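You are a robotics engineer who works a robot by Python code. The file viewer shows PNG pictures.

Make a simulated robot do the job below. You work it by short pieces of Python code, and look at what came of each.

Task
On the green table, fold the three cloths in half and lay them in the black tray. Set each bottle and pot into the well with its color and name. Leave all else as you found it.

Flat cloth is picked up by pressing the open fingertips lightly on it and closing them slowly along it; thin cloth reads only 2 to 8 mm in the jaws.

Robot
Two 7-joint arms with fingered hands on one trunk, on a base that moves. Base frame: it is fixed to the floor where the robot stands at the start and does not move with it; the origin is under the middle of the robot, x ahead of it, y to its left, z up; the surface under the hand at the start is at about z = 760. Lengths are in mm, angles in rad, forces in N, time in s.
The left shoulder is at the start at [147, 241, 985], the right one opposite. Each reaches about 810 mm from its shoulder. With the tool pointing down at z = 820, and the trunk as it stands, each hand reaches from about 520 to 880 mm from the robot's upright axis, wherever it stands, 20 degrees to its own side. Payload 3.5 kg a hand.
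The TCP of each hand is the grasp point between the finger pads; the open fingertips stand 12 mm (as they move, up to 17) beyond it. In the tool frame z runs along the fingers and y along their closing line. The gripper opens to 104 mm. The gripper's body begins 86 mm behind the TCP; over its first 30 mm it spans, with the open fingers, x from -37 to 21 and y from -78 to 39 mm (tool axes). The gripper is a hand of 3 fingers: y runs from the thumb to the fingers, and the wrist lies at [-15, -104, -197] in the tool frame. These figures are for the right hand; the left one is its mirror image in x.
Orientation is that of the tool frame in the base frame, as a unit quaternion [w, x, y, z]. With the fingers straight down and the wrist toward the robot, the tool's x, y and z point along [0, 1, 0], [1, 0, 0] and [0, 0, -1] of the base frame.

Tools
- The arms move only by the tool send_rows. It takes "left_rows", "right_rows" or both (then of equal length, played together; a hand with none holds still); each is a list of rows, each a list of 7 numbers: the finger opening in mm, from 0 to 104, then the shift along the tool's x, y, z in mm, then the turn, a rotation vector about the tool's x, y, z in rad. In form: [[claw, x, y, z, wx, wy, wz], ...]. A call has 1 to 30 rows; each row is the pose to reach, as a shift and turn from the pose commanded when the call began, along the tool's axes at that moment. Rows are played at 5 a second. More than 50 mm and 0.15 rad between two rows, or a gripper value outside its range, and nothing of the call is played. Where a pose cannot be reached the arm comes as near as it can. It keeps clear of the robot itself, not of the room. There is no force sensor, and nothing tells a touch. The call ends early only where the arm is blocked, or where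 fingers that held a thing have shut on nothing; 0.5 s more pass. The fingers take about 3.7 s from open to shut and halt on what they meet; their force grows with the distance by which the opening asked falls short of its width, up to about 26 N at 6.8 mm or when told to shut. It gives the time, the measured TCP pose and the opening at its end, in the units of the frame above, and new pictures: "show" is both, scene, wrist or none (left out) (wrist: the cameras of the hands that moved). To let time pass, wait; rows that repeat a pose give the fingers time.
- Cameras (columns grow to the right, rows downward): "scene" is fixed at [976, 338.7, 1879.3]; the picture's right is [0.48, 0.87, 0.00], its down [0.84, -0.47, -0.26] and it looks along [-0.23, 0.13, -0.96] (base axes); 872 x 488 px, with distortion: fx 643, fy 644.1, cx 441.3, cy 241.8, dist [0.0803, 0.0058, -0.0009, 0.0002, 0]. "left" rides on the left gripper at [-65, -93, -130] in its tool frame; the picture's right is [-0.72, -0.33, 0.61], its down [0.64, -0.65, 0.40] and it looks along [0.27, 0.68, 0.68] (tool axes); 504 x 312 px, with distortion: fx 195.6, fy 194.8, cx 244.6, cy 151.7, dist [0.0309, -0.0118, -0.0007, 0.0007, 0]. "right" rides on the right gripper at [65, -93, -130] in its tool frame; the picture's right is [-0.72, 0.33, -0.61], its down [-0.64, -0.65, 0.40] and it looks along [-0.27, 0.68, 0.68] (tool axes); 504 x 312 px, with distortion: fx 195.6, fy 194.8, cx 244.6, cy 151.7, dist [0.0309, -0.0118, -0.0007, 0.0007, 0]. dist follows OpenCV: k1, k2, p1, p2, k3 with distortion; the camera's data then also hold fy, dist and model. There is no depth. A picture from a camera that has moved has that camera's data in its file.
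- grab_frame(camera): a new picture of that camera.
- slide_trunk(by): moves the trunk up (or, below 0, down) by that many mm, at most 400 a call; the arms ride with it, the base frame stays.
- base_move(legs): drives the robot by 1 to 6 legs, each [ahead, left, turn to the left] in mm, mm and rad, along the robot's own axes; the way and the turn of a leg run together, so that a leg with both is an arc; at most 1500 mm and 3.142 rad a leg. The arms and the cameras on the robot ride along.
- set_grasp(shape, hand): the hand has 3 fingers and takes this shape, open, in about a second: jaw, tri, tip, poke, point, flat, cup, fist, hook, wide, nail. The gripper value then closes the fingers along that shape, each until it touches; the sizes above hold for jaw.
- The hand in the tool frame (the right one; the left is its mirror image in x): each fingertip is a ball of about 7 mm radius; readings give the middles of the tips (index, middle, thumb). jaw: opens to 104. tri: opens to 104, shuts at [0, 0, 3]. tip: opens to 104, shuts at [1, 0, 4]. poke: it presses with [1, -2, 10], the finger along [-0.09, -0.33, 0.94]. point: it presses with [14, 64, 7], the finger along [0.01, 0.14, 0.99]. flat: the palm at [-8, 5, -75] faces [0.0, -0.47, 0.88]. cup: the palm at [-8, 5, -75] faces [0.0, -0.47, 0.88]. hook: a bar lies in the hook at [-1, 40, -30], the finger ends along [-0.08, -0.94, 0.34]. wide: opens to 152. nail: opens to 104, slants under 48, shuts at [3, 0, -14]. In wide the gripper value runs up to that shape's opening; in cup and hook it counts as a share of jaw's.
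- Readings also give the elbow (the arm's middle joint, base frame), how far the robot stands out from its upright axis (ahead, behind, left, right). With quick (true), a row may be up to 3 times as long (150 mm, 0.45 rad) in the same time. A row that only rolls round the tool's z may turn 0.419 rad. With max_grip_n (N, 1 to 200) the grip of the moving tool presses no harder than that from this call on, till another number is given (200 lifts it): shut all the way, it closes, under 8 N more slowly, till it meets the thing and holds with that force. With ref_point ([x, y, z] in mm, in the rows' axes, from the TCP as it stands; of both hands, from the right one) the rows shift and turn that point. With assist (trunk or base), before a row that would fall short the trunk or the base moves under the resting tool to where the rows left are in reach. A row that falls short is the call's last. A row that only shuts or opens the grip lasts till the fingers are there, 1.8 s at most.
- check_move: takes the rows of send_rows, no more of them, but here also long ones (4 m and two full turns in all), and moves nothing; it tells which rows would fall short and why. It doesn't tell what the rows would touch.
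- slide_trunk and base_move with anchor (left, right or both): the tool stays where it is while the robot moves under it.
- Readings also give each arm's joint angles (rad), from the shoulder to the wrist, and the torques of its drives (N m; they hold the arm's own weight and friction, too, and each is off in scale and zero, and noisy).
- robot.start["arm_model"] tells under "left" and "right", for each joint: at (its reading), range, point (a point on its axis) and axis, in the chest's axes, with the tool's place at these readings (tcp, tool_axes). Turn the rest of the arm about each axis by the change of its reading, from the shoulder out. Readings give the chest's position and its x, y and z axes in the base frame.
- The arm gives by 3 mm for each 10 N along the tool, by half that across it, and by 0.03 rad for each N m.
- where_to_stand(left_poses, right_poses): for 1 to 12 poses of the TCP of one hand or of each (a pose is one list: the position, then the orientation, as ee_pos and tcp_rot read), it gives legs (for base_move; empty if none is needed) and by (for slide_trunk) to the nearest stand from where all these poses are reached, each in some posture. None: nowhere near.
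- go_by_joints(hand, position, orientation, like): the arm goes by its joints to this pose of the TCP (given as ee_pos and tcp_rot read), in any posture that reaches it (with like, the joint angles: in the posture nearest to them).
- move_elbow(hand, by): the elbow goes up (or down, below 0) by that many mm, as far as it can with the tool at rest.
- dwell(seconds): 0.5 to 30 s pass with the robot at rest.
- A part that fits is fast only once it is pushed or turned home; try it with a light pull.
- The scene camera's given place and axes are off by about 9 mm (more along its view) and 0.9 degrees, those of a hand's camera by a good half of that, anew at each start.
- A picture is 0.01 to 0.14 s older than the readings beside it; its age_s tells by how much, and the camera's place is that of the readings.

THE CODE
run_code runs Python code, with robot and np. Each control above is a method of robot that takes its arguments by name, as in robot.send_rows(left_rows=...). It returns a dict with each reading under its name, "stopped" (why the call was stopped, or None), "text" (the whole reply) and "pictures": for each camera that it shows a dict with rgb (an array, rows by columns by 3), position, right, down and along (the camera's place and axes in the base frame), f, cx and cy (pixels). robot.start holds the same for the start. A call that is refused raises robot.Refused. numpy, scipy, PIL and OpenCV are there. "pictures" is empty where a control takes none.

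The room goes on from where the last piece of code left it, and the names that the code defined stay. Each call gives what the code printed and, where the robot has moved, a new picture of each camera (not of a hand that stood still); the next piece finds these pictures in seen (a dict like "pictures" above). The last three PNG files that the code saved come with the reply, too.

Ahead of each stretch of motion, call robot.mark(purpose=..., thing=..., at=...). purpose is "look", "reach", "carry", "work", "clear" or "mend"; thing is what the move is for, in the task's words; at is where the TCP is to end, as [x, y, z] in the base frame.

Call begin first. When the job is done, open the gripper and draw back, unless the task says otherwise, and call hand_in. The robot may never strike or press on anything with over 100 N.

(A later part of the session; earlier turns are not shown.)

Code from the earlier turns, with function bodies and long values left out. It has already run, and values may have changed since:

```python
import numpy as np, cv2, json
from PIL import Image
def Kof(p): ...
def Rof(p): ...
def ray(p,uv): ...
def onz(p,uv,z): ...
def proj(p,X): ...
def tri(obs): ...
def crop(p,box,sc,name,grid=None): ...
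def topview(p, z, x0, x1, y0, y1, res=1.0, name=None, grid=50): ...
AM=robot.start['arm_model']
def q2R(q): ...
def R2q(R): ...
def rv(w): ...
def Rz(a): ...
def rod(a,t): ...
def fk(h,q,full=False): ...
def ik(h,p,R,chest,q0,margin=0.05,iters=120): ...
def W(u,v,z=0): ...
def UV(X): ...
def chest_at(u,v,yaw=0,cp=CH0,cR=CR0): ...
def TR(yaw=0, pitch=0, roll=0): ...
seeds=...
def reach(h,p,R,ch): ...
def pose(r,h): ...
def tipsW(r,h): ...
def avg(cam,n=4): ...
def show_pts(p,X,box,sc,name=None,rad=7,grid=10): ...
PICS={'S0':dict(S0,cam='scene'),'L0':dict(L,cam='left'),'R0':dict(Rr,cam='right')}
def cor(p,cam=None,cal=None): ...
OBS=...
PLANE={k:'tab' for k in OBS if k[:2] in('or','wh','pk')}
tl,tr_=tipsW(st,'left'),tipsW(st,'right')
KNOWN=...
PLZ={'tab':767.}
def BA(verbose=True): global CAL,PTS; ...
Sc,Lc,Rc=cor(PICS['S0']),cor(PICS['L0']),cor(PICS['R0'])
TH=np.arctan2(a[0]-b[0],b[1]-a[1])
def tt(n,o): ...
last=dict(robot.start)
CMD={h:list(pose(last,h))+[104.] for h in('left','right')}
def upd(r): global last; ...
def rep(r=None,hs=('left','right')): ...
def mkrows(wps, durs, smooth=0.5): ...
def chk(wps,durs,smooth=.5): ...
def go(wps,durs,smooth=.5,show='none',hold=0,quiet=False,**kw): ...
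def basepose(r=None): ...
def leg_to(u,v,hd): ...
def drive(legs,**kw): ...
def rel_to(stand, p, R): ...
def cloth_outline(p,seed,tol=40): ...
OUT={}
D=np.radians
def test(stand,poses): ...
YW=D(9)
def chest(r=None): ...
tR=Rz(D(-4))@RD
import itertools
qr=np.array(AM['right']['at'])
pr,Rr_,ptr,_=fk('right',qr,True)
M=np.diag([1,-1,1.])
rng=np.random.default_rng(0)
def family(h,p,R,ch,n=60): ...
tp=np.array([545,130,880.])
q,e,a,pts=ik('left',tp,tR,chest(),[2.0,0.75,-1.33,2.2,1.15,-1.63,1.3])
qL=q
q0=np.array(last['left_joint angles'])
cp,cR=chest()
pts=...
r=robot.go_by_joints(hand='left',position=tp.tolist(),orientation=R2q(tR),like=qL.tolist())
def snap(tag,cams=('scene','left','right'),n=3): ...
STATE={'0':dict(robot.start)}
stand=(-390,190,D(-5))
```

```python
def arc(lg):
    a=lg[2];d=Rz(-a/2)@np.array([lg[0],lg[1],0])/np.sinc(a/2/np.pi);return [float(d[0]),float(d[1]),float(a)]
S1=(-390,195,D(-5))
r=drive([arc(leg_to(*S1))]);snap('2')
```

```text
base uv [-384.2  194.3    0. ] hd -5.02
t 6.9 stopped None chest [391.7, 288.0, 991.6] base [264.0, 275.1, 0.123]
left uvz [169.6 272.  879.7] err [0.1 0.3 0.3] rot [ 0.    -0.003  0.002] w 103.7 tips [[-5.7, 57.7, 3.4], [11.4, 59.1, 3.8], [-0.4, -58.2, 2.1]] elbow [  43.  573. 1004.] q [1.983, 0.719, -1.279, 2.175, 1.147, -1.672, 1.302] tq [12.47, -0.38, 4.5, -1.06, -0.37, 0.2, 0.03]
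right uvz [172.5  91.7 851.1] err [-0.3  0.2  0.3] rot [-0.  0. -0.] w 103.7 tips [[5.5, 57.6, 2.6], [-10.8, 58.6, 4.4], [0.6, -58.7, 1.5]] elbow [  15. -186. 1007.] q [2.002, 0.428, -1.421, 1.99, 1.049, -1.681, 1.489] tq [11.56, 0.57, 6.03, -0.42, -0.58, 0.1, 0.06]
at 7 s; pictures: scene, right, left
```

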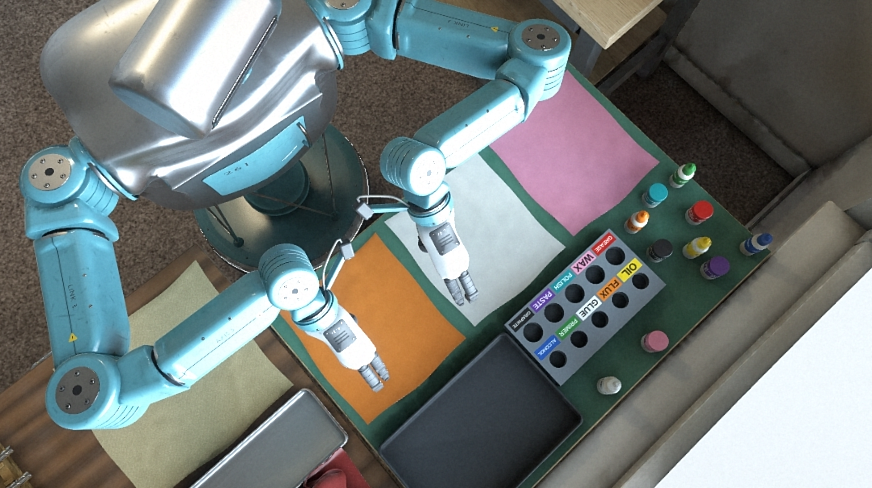

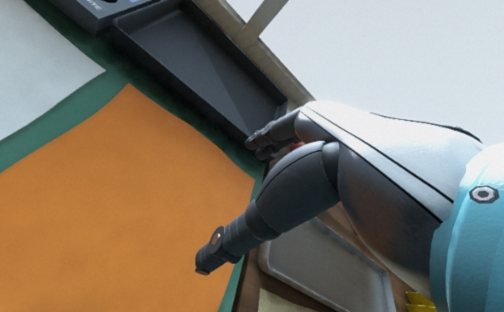

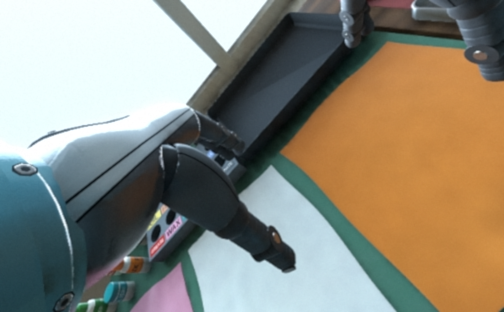

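```python
def subcorner(p,uv,win=4):
    im=p['rgb'].astype('f4');x,y=int(round(uv[0])),int(round(uv[1]))
    pad=cv2.copyMakeBorder(im,20,20,20,20,cv2.BORDER_REPLICATE)[y+20-10:y+20+11,x+20-10:x+20+11]
    Z=pad[5:-5,5:-5].reshape(-1,3);Z=Z-Z.mean(0);w=np.linalg.svd(Z,full_matrices=False)[2][0]
    g=cv2.resize((pad@w).astype('f4'),None,fx=4,fy=4,interpolation=cv2.INTER_CUBIC)
    c=np.array([[[(uv[0]-x+10+.5)*4-.5,(uv[1]-y+10+.5)*4-.5]]],'f4')
    c=cv2.cornerSubPix(g,c,(win*4,win*4),(4,4),(3,60,1e-3))[0,0]
    return np.array([(c[0]+.5)/4-.5-10+x,(c[1]+.5)/4-.5-10+y])
def patches(items,name='p.png',R=12,sc=8,cols=7):
    tiles=[]
    for lab,p,marks in items:
        x,y=np.round(marks[0]).astype(int);pad=cv2.copyMakeBorder(p['rgb'],60,60,60,60,cv2.BORDER_CONSTANT)
        t=cv2.resize(pad[y+60-R:y+60+R+1,x+60-R:x+60+R+1],None,fx=sc,fy=sc,interpolation=cv2.INTER_CUBIC)
        t=(255*(t/255)**.75).astype('u1')
        for m,col in zip(marks,[(255,0,0),(0,0,255),(0,255,0)]):
            cv2.drawMarker(t,(int((m[0]-x+R+.5)*sc),int((m[1]-y+R+.5)*sc)),col,0,9,1)
        cv2.putText(t,lab,(2,12),0,.42,(255,255,0),1);tiles.append(t)
    while len(tiles)%cols: tiles.append(tiles[0]*0)
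    Image.fromarray(np.vstack([np.hstack(tiles[i:i+cols]) for i in range(0,len(tiles),cols)])).save(name)
for n,uv in dict(wh_nl=(474.5,148.5),wh_fl=(566,247),pk_nr=(482.5,139),pk_fl=(659.5,162),pk_fr=(573.5,236)).items():
    OBS[n]=[('S0',uv,.4)];PLANE[n]='tab';PTS[n]=onz(Sc,uv,763)
CAND={};items=[]
for k in('S0','L0','R0','L1','L2','R2'):
    p=cor(PICS[k])
    for n in PLANE:
        c=(PTS[n]-p['position'])@Rof(p).T
        if c[2]<=0 or np.hypot(*c[:2])/c[2]>1.7: continue
        uv=proj(p,PTS[n])
        if 4<uv[0]<p['rgb'].shape[1]-4 and 4<uv[1]<p['rgb'].shape[0]-4:
            s_=subcorner(p,uv);CAND[k,n]=s_;items.append((f'{k} {n}',p,[uv,s_]))
patches(items)
```

```text
at 7 s; pictures: p.png
```

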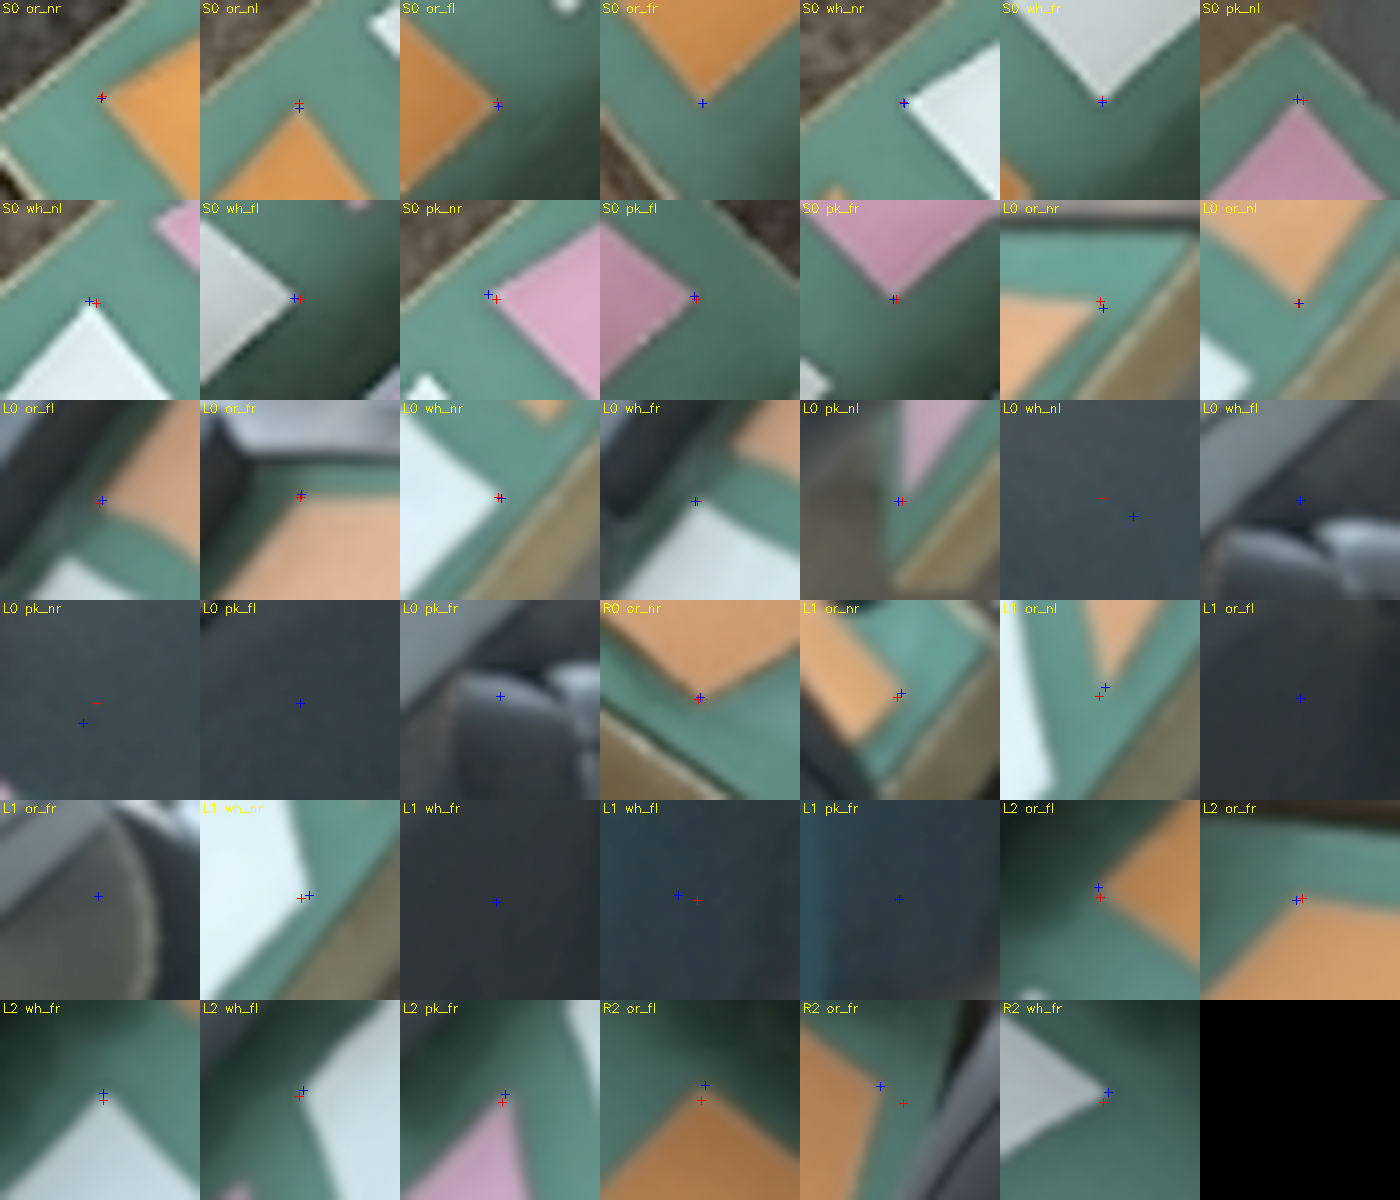

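```python
good={'S0':list(PLANE),'L0':['or_nr','or_nl','or_fl','or_fr','wh_nr','wh_fr','pk_nl'],'R0':['or_nr'],'L1':['or_nr','or_nl','wh_nr'],'L2':['or_fl','or_fr','wh_fr','wh_fl','pk_fr'],'R2':['or_fl','or_fr','wh_fr']}
for n in PLANE: OBS[n]=[(k,tuple(CAND[k,n]),.25 if k[0]=='S' else .4) for k in good if n in good[k]]
BA()
items=[]
for tag in '012':
    for h in('left','right'):
        p=cor(PICS['S'+tag]);t=tipsW(STATE[tag],h);uv=proj(p,t[:2]);items.append((tag+h,p,[uv[0],uv[1]]))
patches(items,R=18,sc=10,cols=3)
```

```text
cost 15.1 n 51
scene [ 0.16 -0.7  -0.85] [ 6.2  0.7 -5.7]
left [ 0.31 -0.13  0.01] [-1.3  1.1 -6.5]
right [ 0.38 -0.4   0.24] [ 0.6  1.  -1.6]
{'tab': (np.float64(760.2), np.float64(1.4))}
or_nr [687.  192.2 760.1] [1.  0.8 1.4] [('S0', [0.1, -0.0]), ('L0', [-0.2, -0.5]), ('R0', [-0.1, 0.1]), ('L1', [0.2, 0.0])]
or_nl [645.8 407.7 760. ] [1.  0.9 1.4] [('S0', [-0.0, -0.0]), ('L0', [-0.0, -0.0]), ('L1', [-0.1, 0.0])]
or_fl [892.7 453.5 760.5] [1.1 0.8 1.5] [('S0', [0.0, 0.1]), ('L0', [-0.3, 0.1]), ('L2', [0.1, 0.2]), ('R2', [-0.0, 0.1])]
or_fr [933.6 238.3 760.4] [1.1 0.9 1.5] [('S0', [0.2, 0.0]), ('L0', [0.0, 0.3]), ('L2', [0.1, 0.1]), ('R2', [0.4, 0.2])]
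wh_nr [635.7 430.8 759.8] [1.  0.9 1.4] [('S0', [-0.1, -0.0]), ('L0', [-0.2, 0.2]), ('L1', [-0.2, -0.2])]
wh_fr [882.8 476.5 760. ] [1.1 0.9 1.5] [('S0', [-0.1, 0.0]), ('L0', [0.4, -0.2]), ('L2', [-0.0, 0.1]), ('R2', [-0.0, -0.3])]
pk_nl [543.2 886.7 760.6] [1.3 1.6 1.6] [('S0', [0.0, 0.0]), ('L0', [0.3, 0.2])]
be_nl [533.8 108.8 760.7] [1.  0.9 1.9] [('S0', [0.0, -0.1]), ('R0', [0.1, 0.0])]
be_fl [813.  160.2 759.5] [1.3 1.1 2.4] [('S0', [0.1, -0.1]), ('R0', [0.4, 0.1])]
wh_nl [594.5 647.  760.2] [1.2 1.2 1.6] [('S0', [0.0, -0.0])]
wh_fl [841.4 692.5 760.1] [1.1 1.2 1.6] [('S0', [-0.0, -0.0]), ('L2', [-0.0, -0.0])]
pk_nr [584.4 670.1 760.2] [1.2 1.2 1.6] [('S0', [0.0, -0.0])]
pk_fl [790.2 931.5 760.2] [1.3 1.8 1.6] [('S0', [0.0, -0.0])]
pk_fr [831.5 715.8 760. ] [1.1 1.3 1.6] [('S0', [-0.0, -0.0]), ('L2', [-0.1, -0.0])]
S0 [-0.2 -0.7]
S0 [-0.7 -0. ]
S0 [-0.8 -0.4]
S0 [-0.2  0.2]
L0 [ 0.5 -1.4]
R0 [-2.3 -1.6]
at 7 s; pictures: p.png
```

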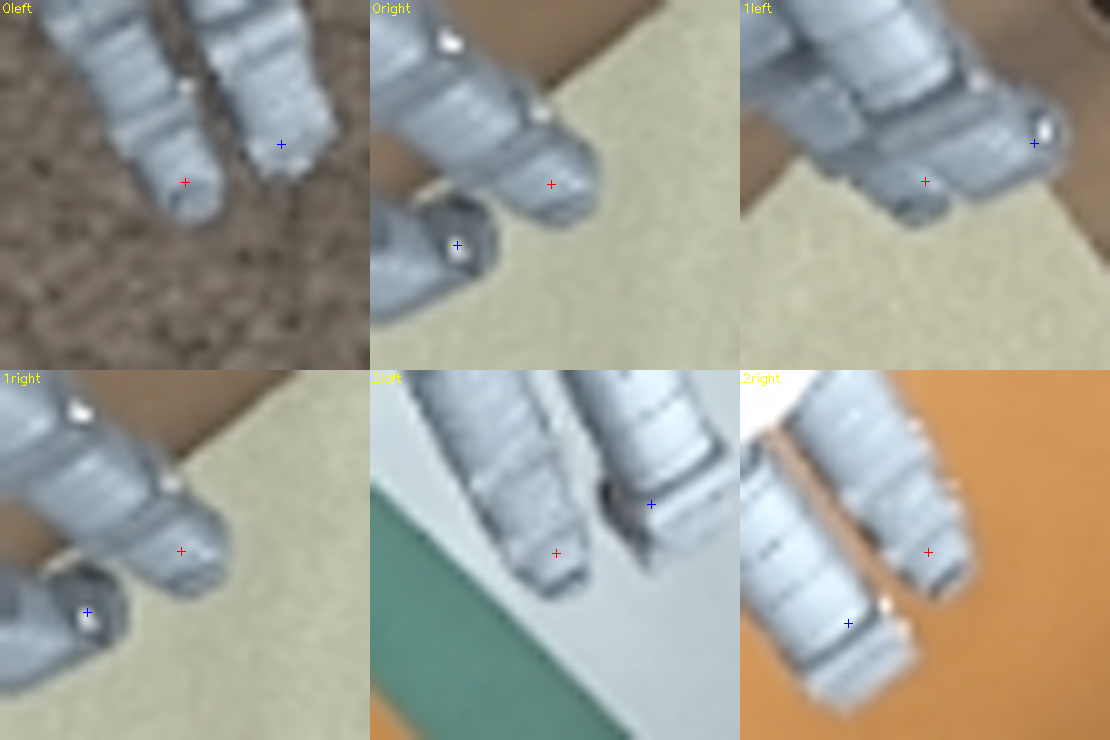

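```python
KNOWN[4]=('L0',tl[0],(238.3,143.6),1.0);KNOWN[5]=('R0',tr_[0],(251.6,143.6),1.0)
BA(False)
def outlines():
    Sc=cor(PICS['S0'])
    for n,sd in dict(orange=(372,325),white=(475,240),pink=(570,150)).items():
        o=cloth_outline(Sc,sd);OUT[n]=o
def cloth_outline(p,seed,tol=40):
    im=cv2.GaussianBlur(p['rgb'],(3,3),0).astype(float);c=im[seed[1],seed[0]]
    n=im/np.linalg.norm(im,axis=2,keepdims=True);cn=c/np.linalg.norm(c)
    m=((np.linalg.norm(n-cn,axis=2)<tol/300)&(im.sum(2)>.55*c.sum())).astype('u1')
    _,lab=cv2.connectedComponents(m);m=(lab==lab[seed[1],seed[0]]).astype('u1')
    ct=max(cv2.findContours(m,cv2.RETR_EXTERNAL,cv2.CHAIN_APPROX_NONE)[0],key=len)[:,0]
    return UV(onz(p,ct,PLZ['tab']))
outlines()
GR={}
for n,k in dict(orange='or',white='wh',pink='pk').items():
    c={j:UV(PTS[k+'_'+j]) for j in('nr','nl','fr','fl')};o=OUT[n]
    mr=(c['nr']+c['fr'])/2;ml=(c['nl']+c['fl'])/2
    e=o[np.abs(o[:,0]-mr[0])<4];vr,vl=e[:,1].min(),e[:,1].max()
    d=(ml-mr)/(ml-mr)[1]
    GR[n]=dict(right=mr+d*(vr+24-mr[1])+[1.5,0,0],left=mr+d*(vl-24-mr[1])+[1.5,0,0])
    print(n,mr.round(1),ml.round(1),vr.round(),vl.round(),GR[n])
g=GR['orange']
wp={'left':[(W(*g['left'][:2],800),TR(-YW),48)],'right':[(W(*g['right'][:2],800),TR(YW),48)]}
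chk(wp,[1.8]);
```

```text
cost 11.8 n 51
scene [ 0.15 -0.74 -0.84] [ 5.7  0.5 -6.5]
left [ 0.27 -0.16  0.02] [-2.5  0.9 -7.3]
right [ 0.27 -0.34  0.21] [ 1.9  1.1 -2.6]
{'tab': (np.float64(761.5), np.float64(1.3))}
orange [137.6  21.8 761.7] [142.5 240.9 761.6] 17.0 237.0 {'right': array([139.52190089,  40.78618712, 761.64796273]), 'left': array([143.3659403 , 213.45820346, 761.62397531])}
white [137.5 265.5 761.2] [142.3 485.4 761.5] 258.0 485.0 {'right': array([139.39640708, 281.78992693, 761.25762672]), 'left': array([143.24495327, 461.44277277, 761.50446813])}
pink [137.4 510.2 761.5] [142.2 730.1 761.7] 503.0 728.0 {'right': array([139.22582787, 527.12270582, 761.50353062]), 'left': array([143.12953621, 704.4327515 , 761.71097269])}
every row is in reach
left fingertips at the last pose, as now bent (base frame): [[834.0, 401.0, 798.0], [834.0, 418.0, 797.0], [717.0, 401.0, 799.0]]
right fingertips at the last pose, as now bent (base frame): [[860.0, 261.0, 797.0], [867.0, 245.0, 796.0], [753.0, 213.0, 798.0]]
at 7 s; pictures: scene
```

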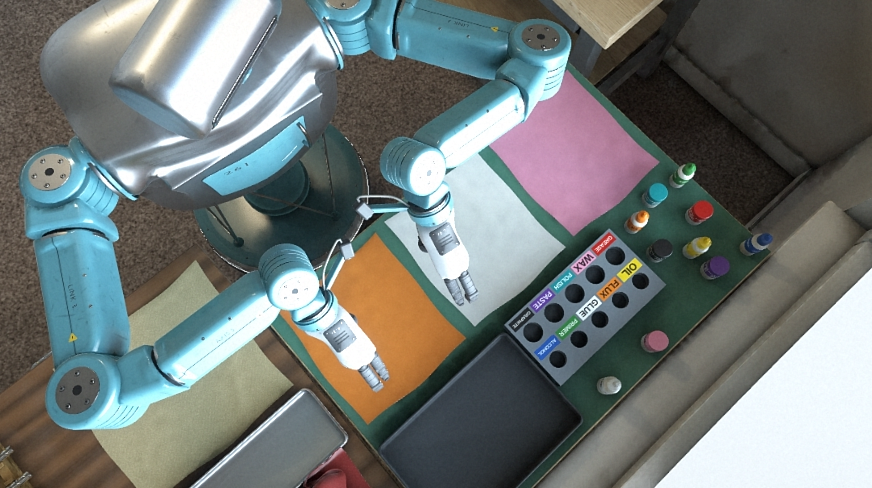

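```python
robot.mark(purpose='reach',thing='orange cloth',at=[float(x) for x in W(*g['left'][:2],776)])
wp={'left':[(W(*g['left'][:2],786),TR(-YW),48)],'right':[(W(*g['right'][:2],786),TR(YW),48)]}
r=go(wp,[1.8]);snap('3')
```

```text
t 9.7 stopped None chest [392.2, 288.3, 990.8] base [264.4, 275.5, 0.123]
left uvz [143.5 214.4 786.5] err [0.2 0.9 0.5] rot [ 0.    -0.003  0.005] w 45.8 tips [[-6.3, 28.0, 3.1], [11.2, 28.8, 3.8], [-0.4, -30.1, 3.0]] elbow [ 67. 524. 956.] q [1.827, 0.541, -1.457, 2.218, 0.88, -1.667, 1.531] tq [12.45, 0.54, 4.61, 0.17, -0.44, 0.13, 0.06]
right uvz [139.7  41.3 786.6] err [0.1 0.5 0.6] rot [-0.005 -0.004  0.001] w 46.3 tips [[6.7, 29.5, 3.5], [-10.5, 29.7, 4.5], [-0.4, -29.6, 2.9]] elbow [ -31. -260.  965.] q [1.85, 0.721, -1.477, 2.239, 0.92, -1.447, 1.283] tq [10.14, 0.63, 5.73, 0.54, -0.61, 0.35, -0.02]
at 10 s; pictures: scene, right, left
```

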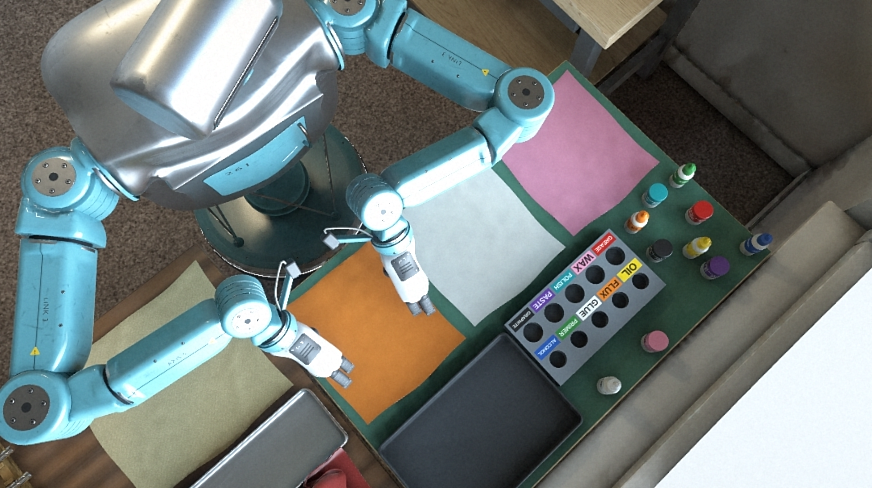

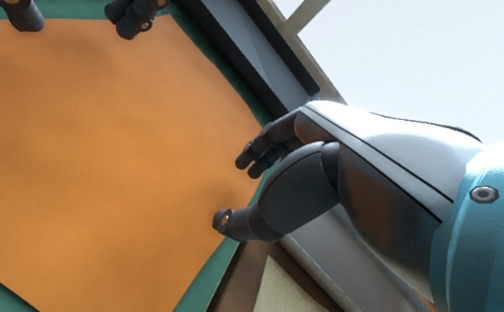

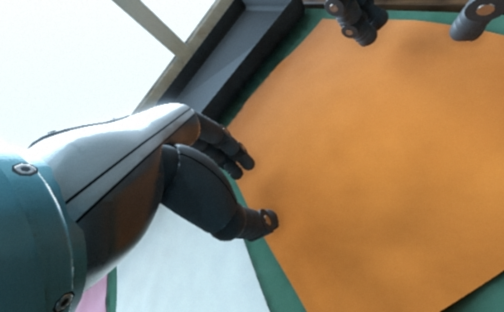

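```python
def at(h,z=None,o=None,d=(0,0,0)):
    p=CMD[h][0].copy()
    if z is not None:p[2]=z
    return (p+Rz(TH)@np.array(d,float),CMD[h][1],CMD[h][2] if o is None else o)
B=('left','right')
r=go({h:[at(h,772)] for h in B},[0.7],smooth=.3)
```

```text
t 11.2 stopped None chest [391.8, 288.2, 991.7] base [264.4, 275.5, 0.123]
left uvz [143.9 214.  772.7] err [0.5 0.6 0.7] rot [ 0.    -0.003  0.005] w 48.1 tips [[-5.9, 30.6, 3.4], [11.3, 30.8, 3.7], [-0.2, -32.1, 2.9]] elbow [ 66. 524. 949.] q [1.796, 0.543, -1.482, 2.213, 0.836, -1.648, 1.534] tq [12.58, 0.53, 4.52, 0.38, -0.41, 0.06, 0.08]
right uvz [139.9  41.1 772.7] err [0.4 0.3 0.7] rot [-0.006 -0.001  0.002] w 48.1 tips [[5.7, 31.2, 4.3], [-11.1, 31.0, 3.7], [0.1, -32.2, 2.9]] elbow [ -32. -260.  961.] q [1.836, 0.723, -1.517, 2.234, 0.88, -1.417, 1.299] tq [11.0, 0.06, 5.56, 1.07, -0.46, 0.12, 0.0]
at 11 s; pictures: scene, right, left
```

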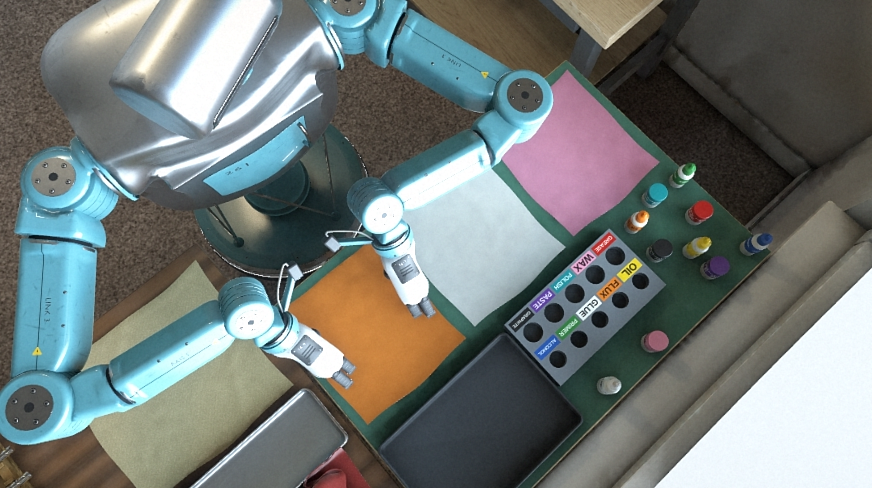

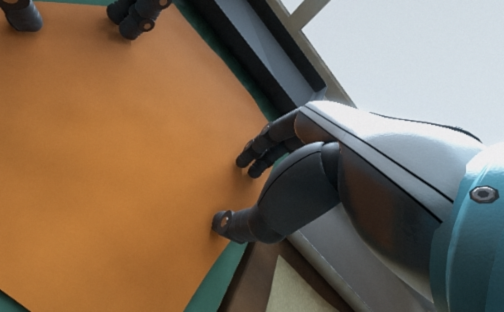

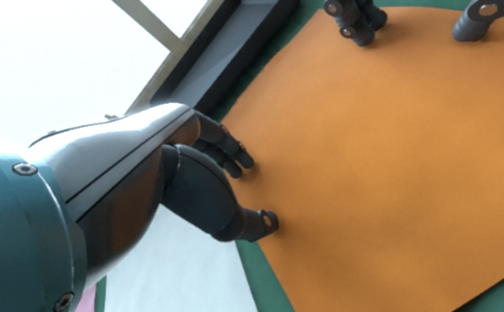

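```python
r=go({h:[at(h,769.5)] for h in B},[0.3],smooth=.1)
```

```text
t 12.0 stopped None chest [391.4, 288.0, 991.8] base [264.4, 275.5, 0.123]
left uvz [144.3 213.4 772.6] err [ 1.  -0.1  3.1] rot [-0.004 -0.002  0.008] w 48.1 tips [[-5.9, 30.6, 3.4], [11.3, 30.8, 3.7], [-0.2, -32.1, 2.9]] elbow [ 66. 524. 948.] q [1.794, 0.543, -1.482, 2.213, 0.829, -1.646, 1.534] tq [11.12, 0.57, 2.97, 0.78, 0.16, -0.19, 0.02]
right uvz [139.8  41.1 772.3] err [0.3 0.4 2.8] rot [-0.006 -0.001  0.001] w 48.1 tips [[5.7, 31.2, 4.3], [-11.1, 31.0, 3.7], [0.1, -32.2, 2.9]] elbow [ -32. -260.  961.] q [1.833, 0.723, -1.517, 2.232, 0.878, -1.415, 1.299] tq [9.38, -0.18, 4.53, 0.26, -0.13, -0.02, 0.0]
at 12 s; pictures: scene
```

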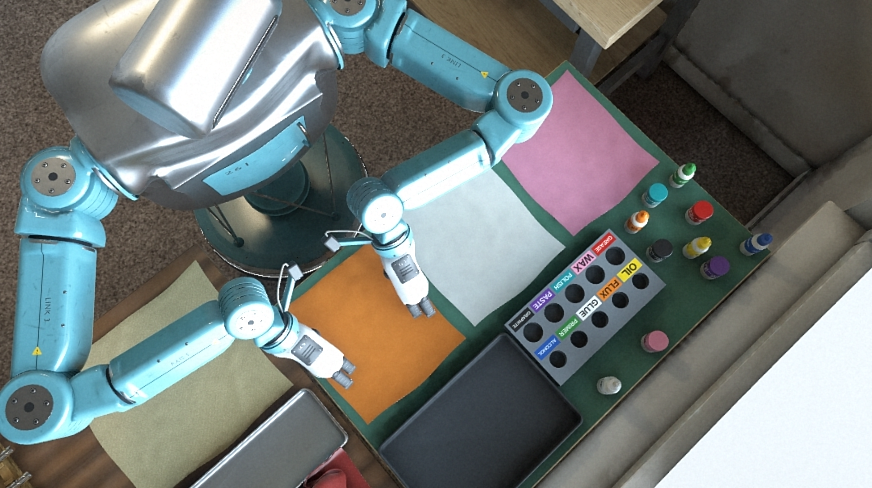

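```python
snap('4')
robot.mark(purpose='reach',thing='orange cloth',at=[float(x) for x in CMD['left'][0]])
r=go({h:[at(h,o=0)] for h in B},[2.4],smooth=.2,hold=3);snap('5')
a=crop(PICS['L5'],(170,110,350,270),4,None);b=crop(PICS['R5'],(140,110,320,270),4,None)
c=crop(PICS['L5'],(324,0,504,80),4,None);d=crop(PICS['R5'],(0,0,180,80),4,None)
Image.fromarray(np.vstack([np.hstack([a,b]),np.hstack([c,d])])).save('a.png')
```

```text
time_s: 14.1
left_ee_pos: [775.6, 404.9, 772.7]
left_tcp_rot: [0.001, 0.69, 0.724, -0.001]
left_width: 41.3
left_shape: jaw
left_fingertips: [[-6.6, 27.3, 3.7], [11.2, 25.9, 3.9], [0.5, -29.6, 3.5]]
left_joint angles: [1.794, 0.543, -1.48, 2.217, 0.834, -1.651, 1.536]
left_joint torques: [11.92, -0.14, 4.11, -0.13, -0.51, 0.27, 0.02]
left_elbow: [635.0, 692.0, 948.0]
right_ee_pos: [808.2, 235.6, 772.7]
right_tcp_rot: [0.002, 0.567, 0.824, 0.001]
right_width: 40.3
right_shape: jaw
right_fingertips: [[6.5, 27.1, 4.0], [-11.5, 27.7, 4.3], [0.0, -28.8, 3.2]]
right_joint angles: [1.834, 0.719, -1.515, 2.232, 0.881, -1.419, 1.299]
right_joint torques: [9.04, 0.14, 4.55, 0.81, -0.54, 0.19, 0.0]
right_elbow: [703.0, -95.0, 961.0]
left joints allow a turn about the tool's z of: [4.189, -1.571]
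right joints allow a turn about the tool's z of: [2.269, -3.84]
trunk travel left (down, up): [-86.0, 668.0]
robot x, y, heading: [264.4, 275.5, 0.123]
stands out: [600.0, 240.0, 430.0, 480.0]
chest position: [391.5, 288.2, 991.6]
chest axes: [[0.9271, 0.1116, -0.3578], [-0.1195, 0.9928, -0.0001], [0.3552, 0.0428, 0.9338]]
stopped in row 3 (right hand): the held thing left the tool; the commanded pose is now the measured one
t 14.1 stopped stopped in row 3 (right hand): the held thing left the tool; the commanded pose is now the measured one chest [391.5, 288.2, 991.6] base [264.4, 275.5, 0.123]
left uvz [143.2 214.3 772.7] err [0. 0. 0.] rot [0. 0. 0.] w 41.3 tips [[-6.6, 27.3, 3.7], [11.2, 25.9, 3.9], [0.5, -29.6, 3.5]] elbow [ 66. 524. 948.] q [1.794, 0.543, -1.48, 2.217, 0.834, -1.651, 1.536] tq [11.92, -0.14, 4.11, -0.13, -0.51, 0.27, 0.02]
right uvz [139.7  41.9 772.7] err [0. 0. 0.] rot [0. 0. 0.] w 40.3 tips [[6.5, 27.1, 4.0], [-11.5, 27.7, 4.3], [0.0, -28.8, 3.2]] elbow [ -32. -259.  961.] q [1.834, 0.719, -1.515, 2.232, 0.881, -1.419, 1.299] tq [9.04, 0.14, 4.55, 0.81, -0.54, 0.19, 0.0]
at 14 s; pictures: scene, right, left, a.png
```

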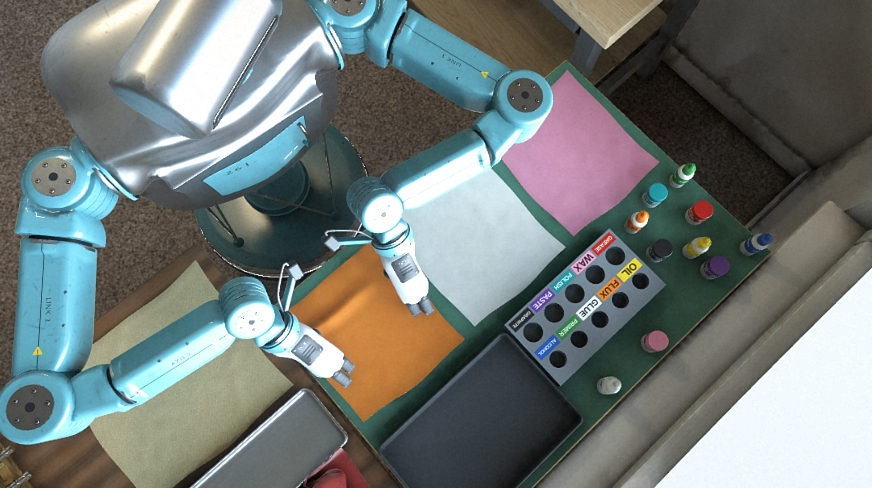

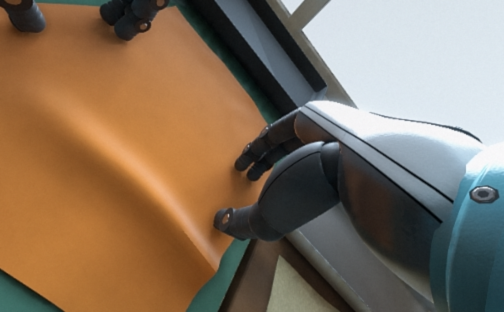

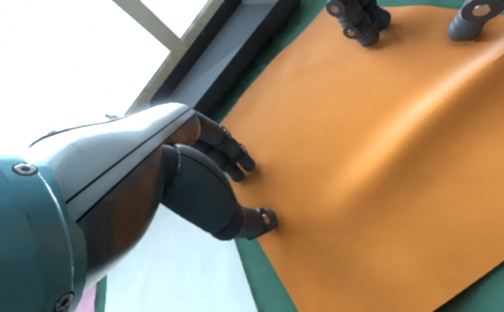

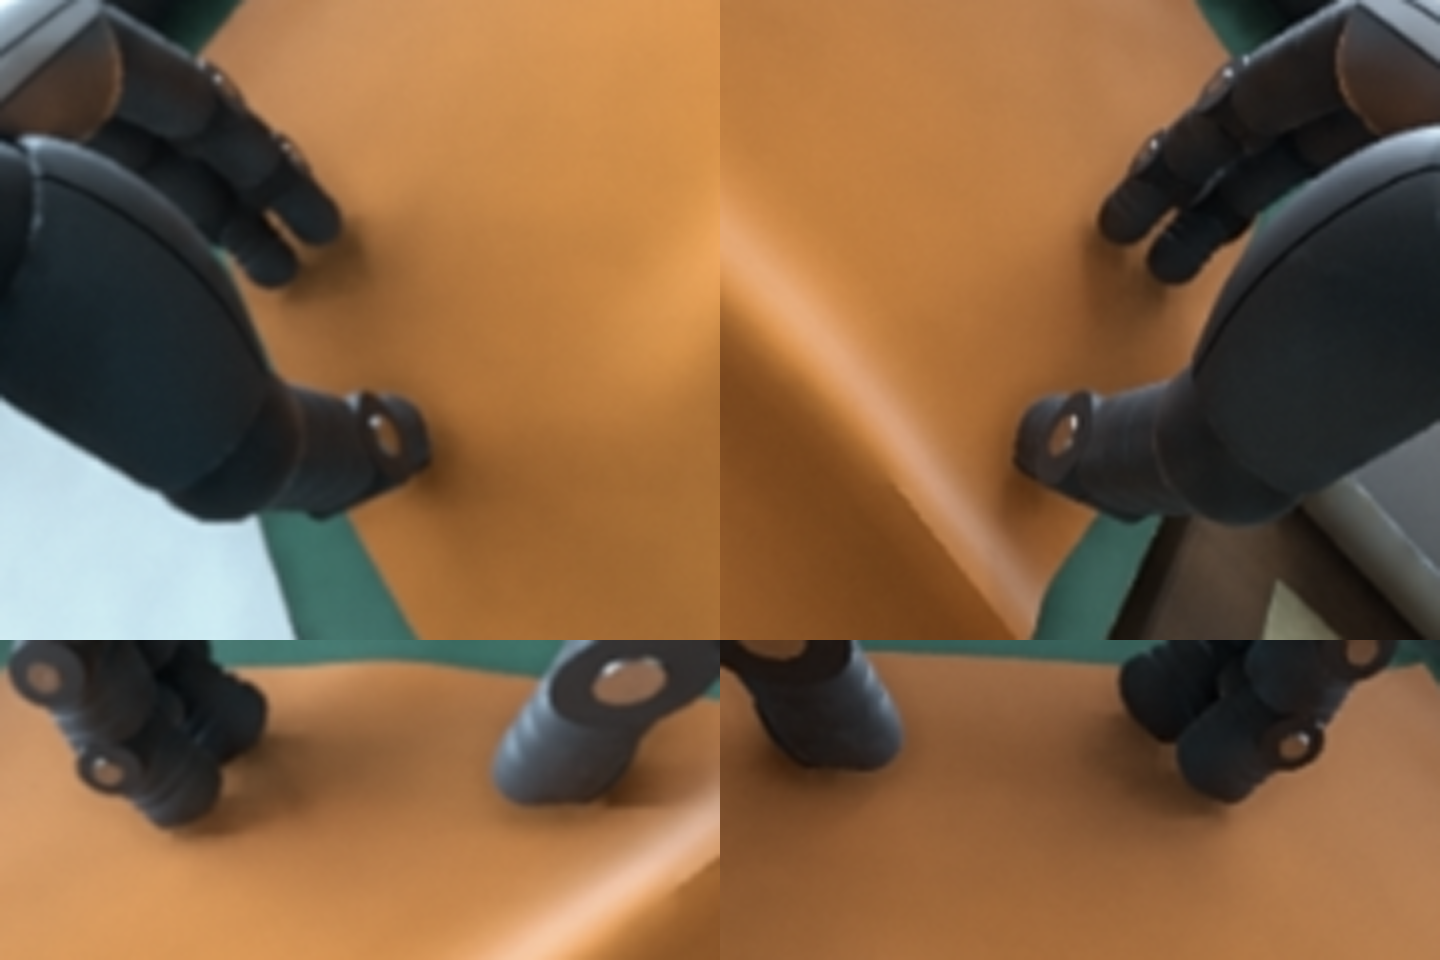

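```python
for h in B: CMD[h][2]=last[h+'_width']
Sc=cor(PICS['S0'])
a=topview(cor(PICS['S4']),761.5,640,980,150,500,0.5,None,50);b=topview(cor(PICS['S5']),761.5,640,980,150,500,0.5,None,50)
Image.fromarray(np.hstack([a,b])).save('a.png')
for tag in '45':
    for h in B: print(tag,h,UV(tipsW(STATE[tag],h)).round(1).tolist())
    p=cor(PICS['S'+tag])
for uv in[(463.3,334),(364,421)]:
    s_=subcorner(PICS['S5'],uv);print(s_,UV(onz(Sc,s_,761.5)).round(1))
print({k:UV(PTS[k]).round(1).tolist() for k in PTS if k[:2]=='or'})
ims=[]
for tag in '345':
    ims.append(np.hstack([crop((255*(PICS['L'+tag]['rgb']/255)**.6).astype('u1'),(319,0,504,60),4,None),crop((255*(PICS['R'+tag]['rgb']/255)**.6).astype('u1'),(0,0,185,60),4,None)]))
Image.fromarray(np.vstack(ims)).save('b.png')
```

```text
4 left [[173.6, 202.5, 769.3], [176.6, 219.5, 769.0], [112.7, 218.5, 769.6]]
4 right [[169.8, 51.6, 768.2], [172.2, 35.0, 768.8], [108.0, 36.2, 769.2]]
5 left [[169.1, 203.3, 769.0], [170.6, 221.1, 768.8], [114.1, 219.5, 769.2]]
5 right [[165.5, 52.5, 768.8], [168.8, 34.8, 768.5], [111.2, 37.4, 769.4]]
[463.3 334. ] [260.1 238.8 761.5]
[363.036   421.91776] [254.9  15.7 761.5]
{'or_nr': [12.3, 25.1, 761.5], 'or_nl': [17.0, 244.3, 761.3], 'or_fl': [267.9, 237.4, 761.9], 'or_fr': [262.9, 18.5, 761.8]}
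at 14 s; pictures: a.png, b.png
```

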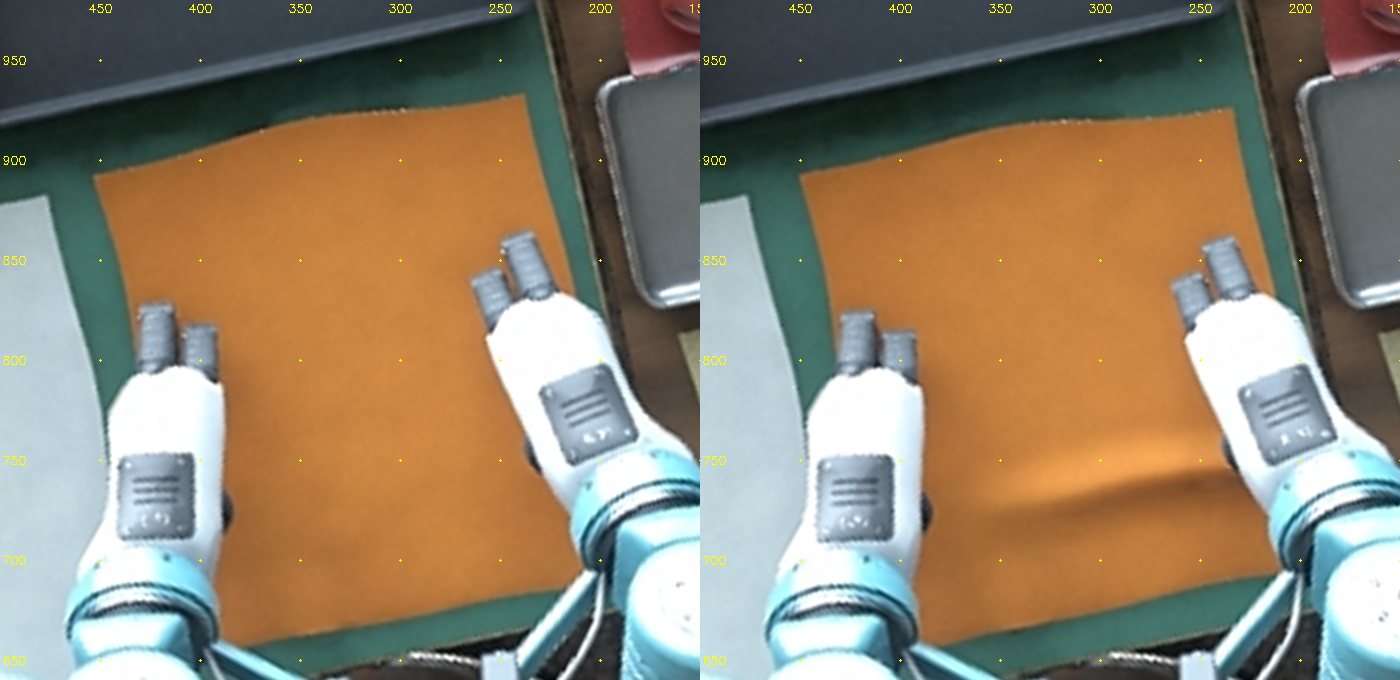

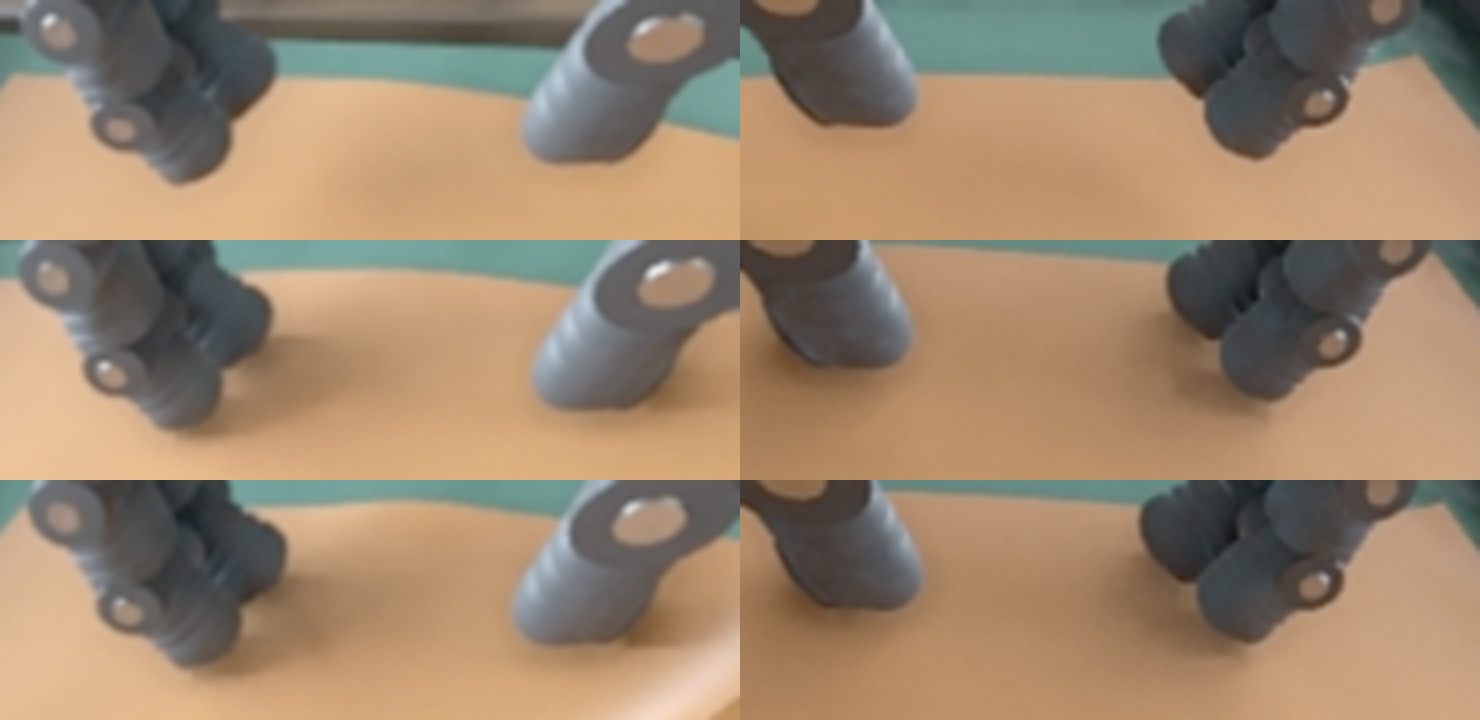

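```python
items=[]
for k,n,uv in[('L3','or_fr',(321,19)),('L4','or_fr',(321,9)),('L5','or_fr',(326,8)),('R3','or_fl',(170,14)),('R4','or_fl',(174,4)),('R5','or_fl',(176,6)),('S5','or_fl',(465,337)),('S5','or_fr',(364,421))]:
    p=cor(PICS[k]);s_=subcorner(p,uv);print(k,n,UV(onz(p,s_,761.5)).round(1));items.append((k+n,p,[np.array(uv),s_]))
patches(items,cols=4)
```

```text
L3 or_fr [263.5  18.5 761.5]
L4 or_fr [255.6  17.8 761.5]
L5 or_fr [256.3  13.6 761.5]
R3 or_fl [268.9 237.1 761.5]
R4 or_fl [268.1 238.  761.5]
R5 or_fl [269.4 234.7 761.5]
S5 or_fl [267.4 234.7 761.5]
S5 or_fr [254.9  15.7 761.5]
at 14 s; pictures: p.png
```

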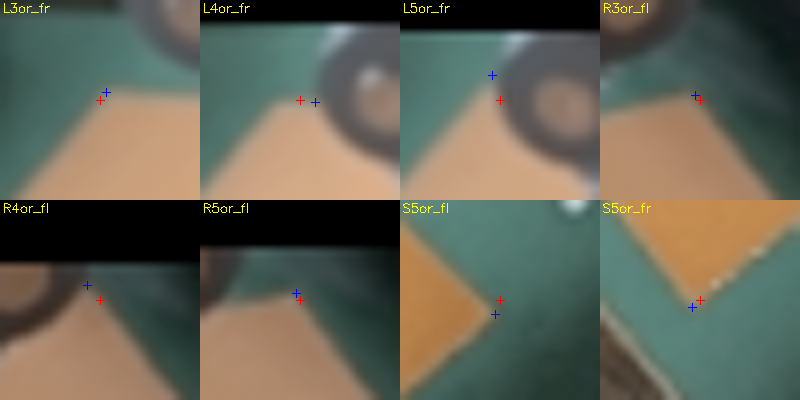

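```python
robot.mark(purpose='mend',thing='orange cloth',at=[float(x) for x in W(143,213,772)])
PT=0.012
tg={'left':(143.3,212,TR(-YW,PT)),'right':(134.5,39.5,TR(YW,PT))}
r=go({h:[at(h,781,o=46),(W(*tg[h][:2],781),tg[h][2],72),(W(*tg[h][:2],768.8),tg[h][2],72)] for h in B},[0.3,1.0,0.6],smooth=.3);snap('6')
def views(tag,name='a.png'):
    g_=lambda k:(255*(PICS[k]['rgb']/255)**.7).astype('u1')
    a=crop(g_('L'+tag),(170,110,350,270),4,None);b=crop(g_('R'+tag),(140,110,320,270),4,None)
    c=crop(g_('L'+tag),(324,0,504,80),4,None);d=crop(g_('R'+tag),(0,0,180,80),4,None)
    Image.fromarray(np.vstack([np.hstack([a,b]),np.hstack([c,d])])).save(name)
views('6')
for h in B: print(h,UV(tipsW(last,h)).round(1).tolist())
```

```text
t 16.9 stopped None chest [391.0, 288.1, 991.9] base [264.4, 275.5, 0.123]
left uvz [144.7 211.4 771.9] err [ 1.4 -0.6  3.1] rot [ 0.001 -0.    -0.005] w 70.5 tips [[-5.7, 43.4, 3.8], [10.8, 43.1, 3.8], [0.5, -43.3, 3.6]] elbow [ 67. 520. 946.] q [1.785, 0.529, -1.482, 2.208, 0.815, -1.663, 1.545] tq [9.95, -0.39, 2.17, 0.2, 0.42, 0.07, -0.04]
right uvz [134.8  39.5 772. ] err [ 0.3 -0.   3.2] rot [0.001 0.002 0.002] w 70.7 tips [[6.1, 41.7, 3.7], [-11.1, 43.4, 3.7], [0.5, -44.3, 3.5]] elbow [ -36. -264.  958.] q [1.82, 0.738, -1.508, 2.257, 0.867, -1.419, 1.306] tq [8.0, -0.21, 2.84, 1.11, 0.18, -0.04, 0.01]
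left [[186.8, 199.1, 768.6], [189.0, 215.5, 768.6], [102.0, 218.4, 767.8]]
right [[175.1, 51.9, 768.8], [179.4, 35.2, 768.7], [91.0, 33.1, 768.0]]
at 17 s; pictures: scene, right, left, a.png
```

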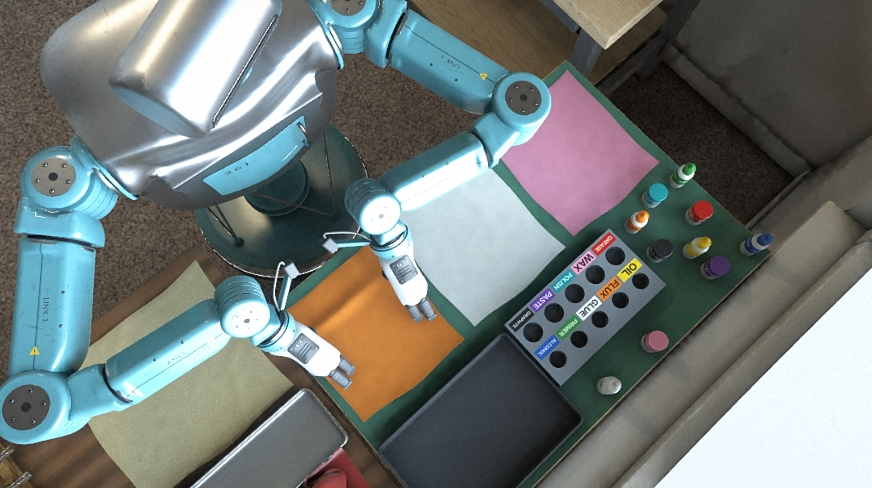

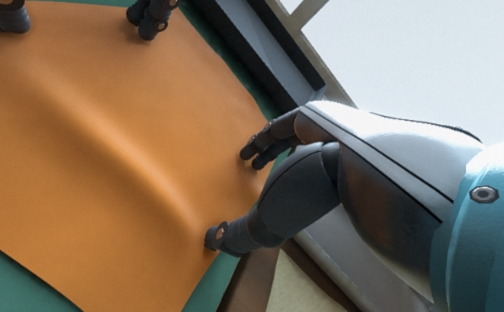

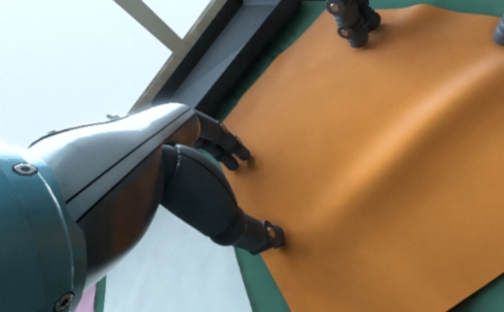

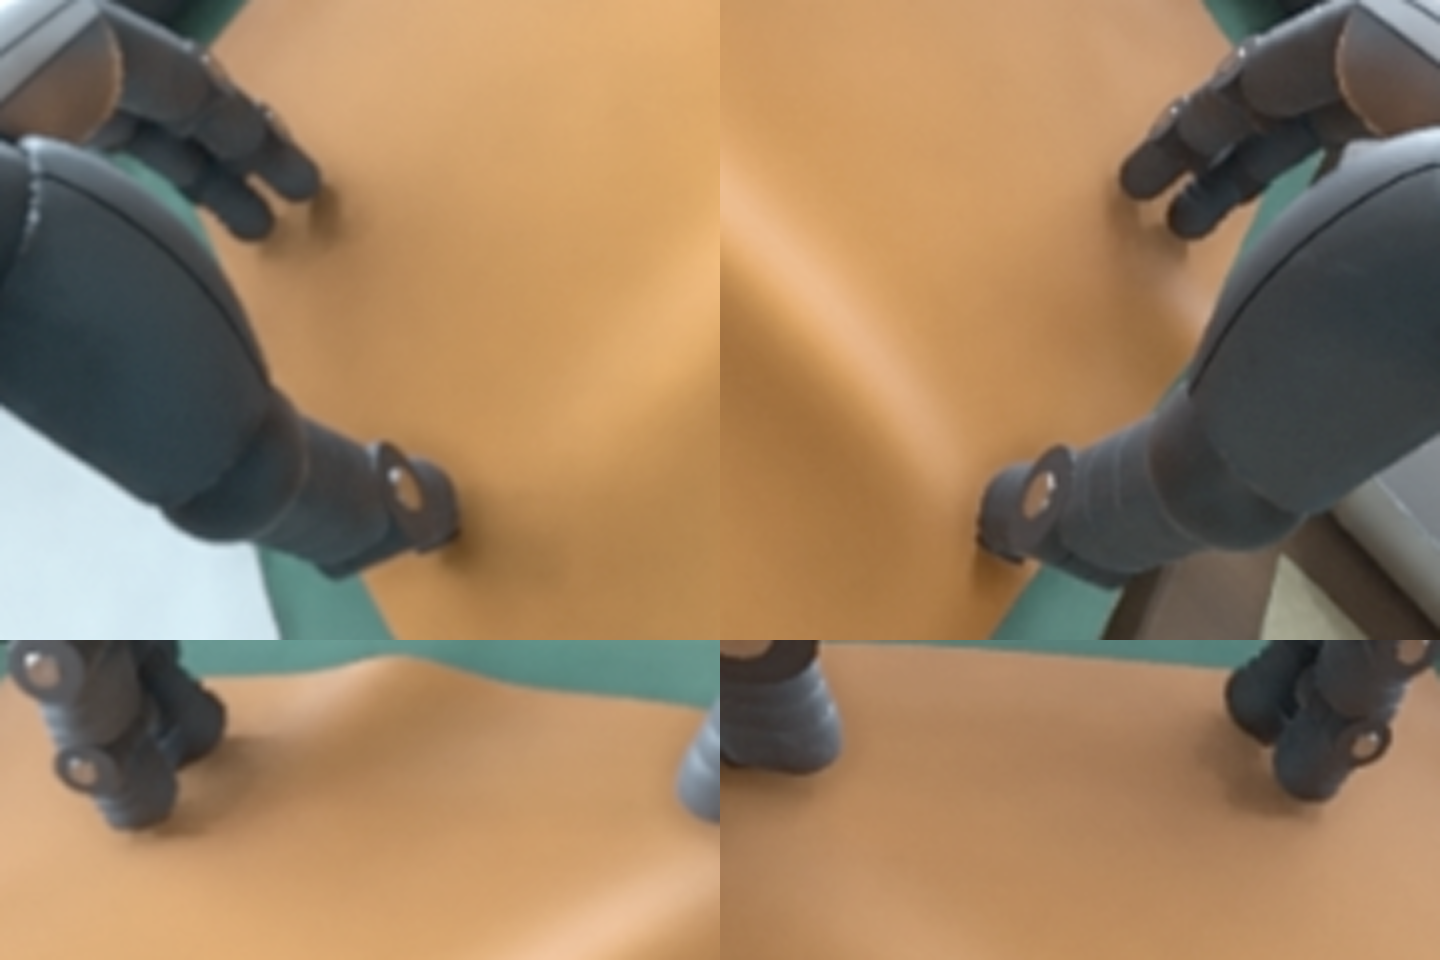

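```python
robot.mark(purpose='reach',thing='orange cloth',at=[float(x) for x in CMD['left'][0]])
sy={'left':-1,'right':1}
r=go({h:[(CMD[h][0],TR(sy[h]*YW,.02),36),(CMD[h][0],TR(sy[h]*YW,.03),0)] for h in B},[1.6,1.5],smooth=.2,hold=3);snap('7');views('7')
```

```text
t 22.2 stopped None chest [391.0, 288.1, 991.8] base [264.4, 275.5, 0.123]
left uvz [143.6 210.7 770.9] err [ 0.3 -1.3  2.1] rot [-0.007 -0.004  0.003] w 10.1 tips [[-5.4, 11.8, 3.4], [10.5, 9.7, 2.3], [-1.4, -2.8, -0.1]] elbow [ 66. 521. 944.] q [1.78, 0.532, -1.492, 2.229, 0.778, -1.662, 1.559] tq [9.97, 1.68, 2.33, 0.06, 0.02, -0.42, -0.07]
right uvz [134.   41.  770.8] err [-0.5  1.5  2. ] rot [-0.004  0.004 -0.   ] w 8.3 tips [[3.8, 8.8, 3.0], [-11.2, 10.1, 1.8], [-0.7, -5.0, 0.3]] elbow [ -37. -265.  956.] q [1.81, 0.742, -1.513, 2.276, 0.827, -1.417, 1.321] tq [8.37, 1.24, 3.15, -0.44, -0.37, -0.73, -0.19]
at 22 s; pictures: scene, right, left, a.png
```

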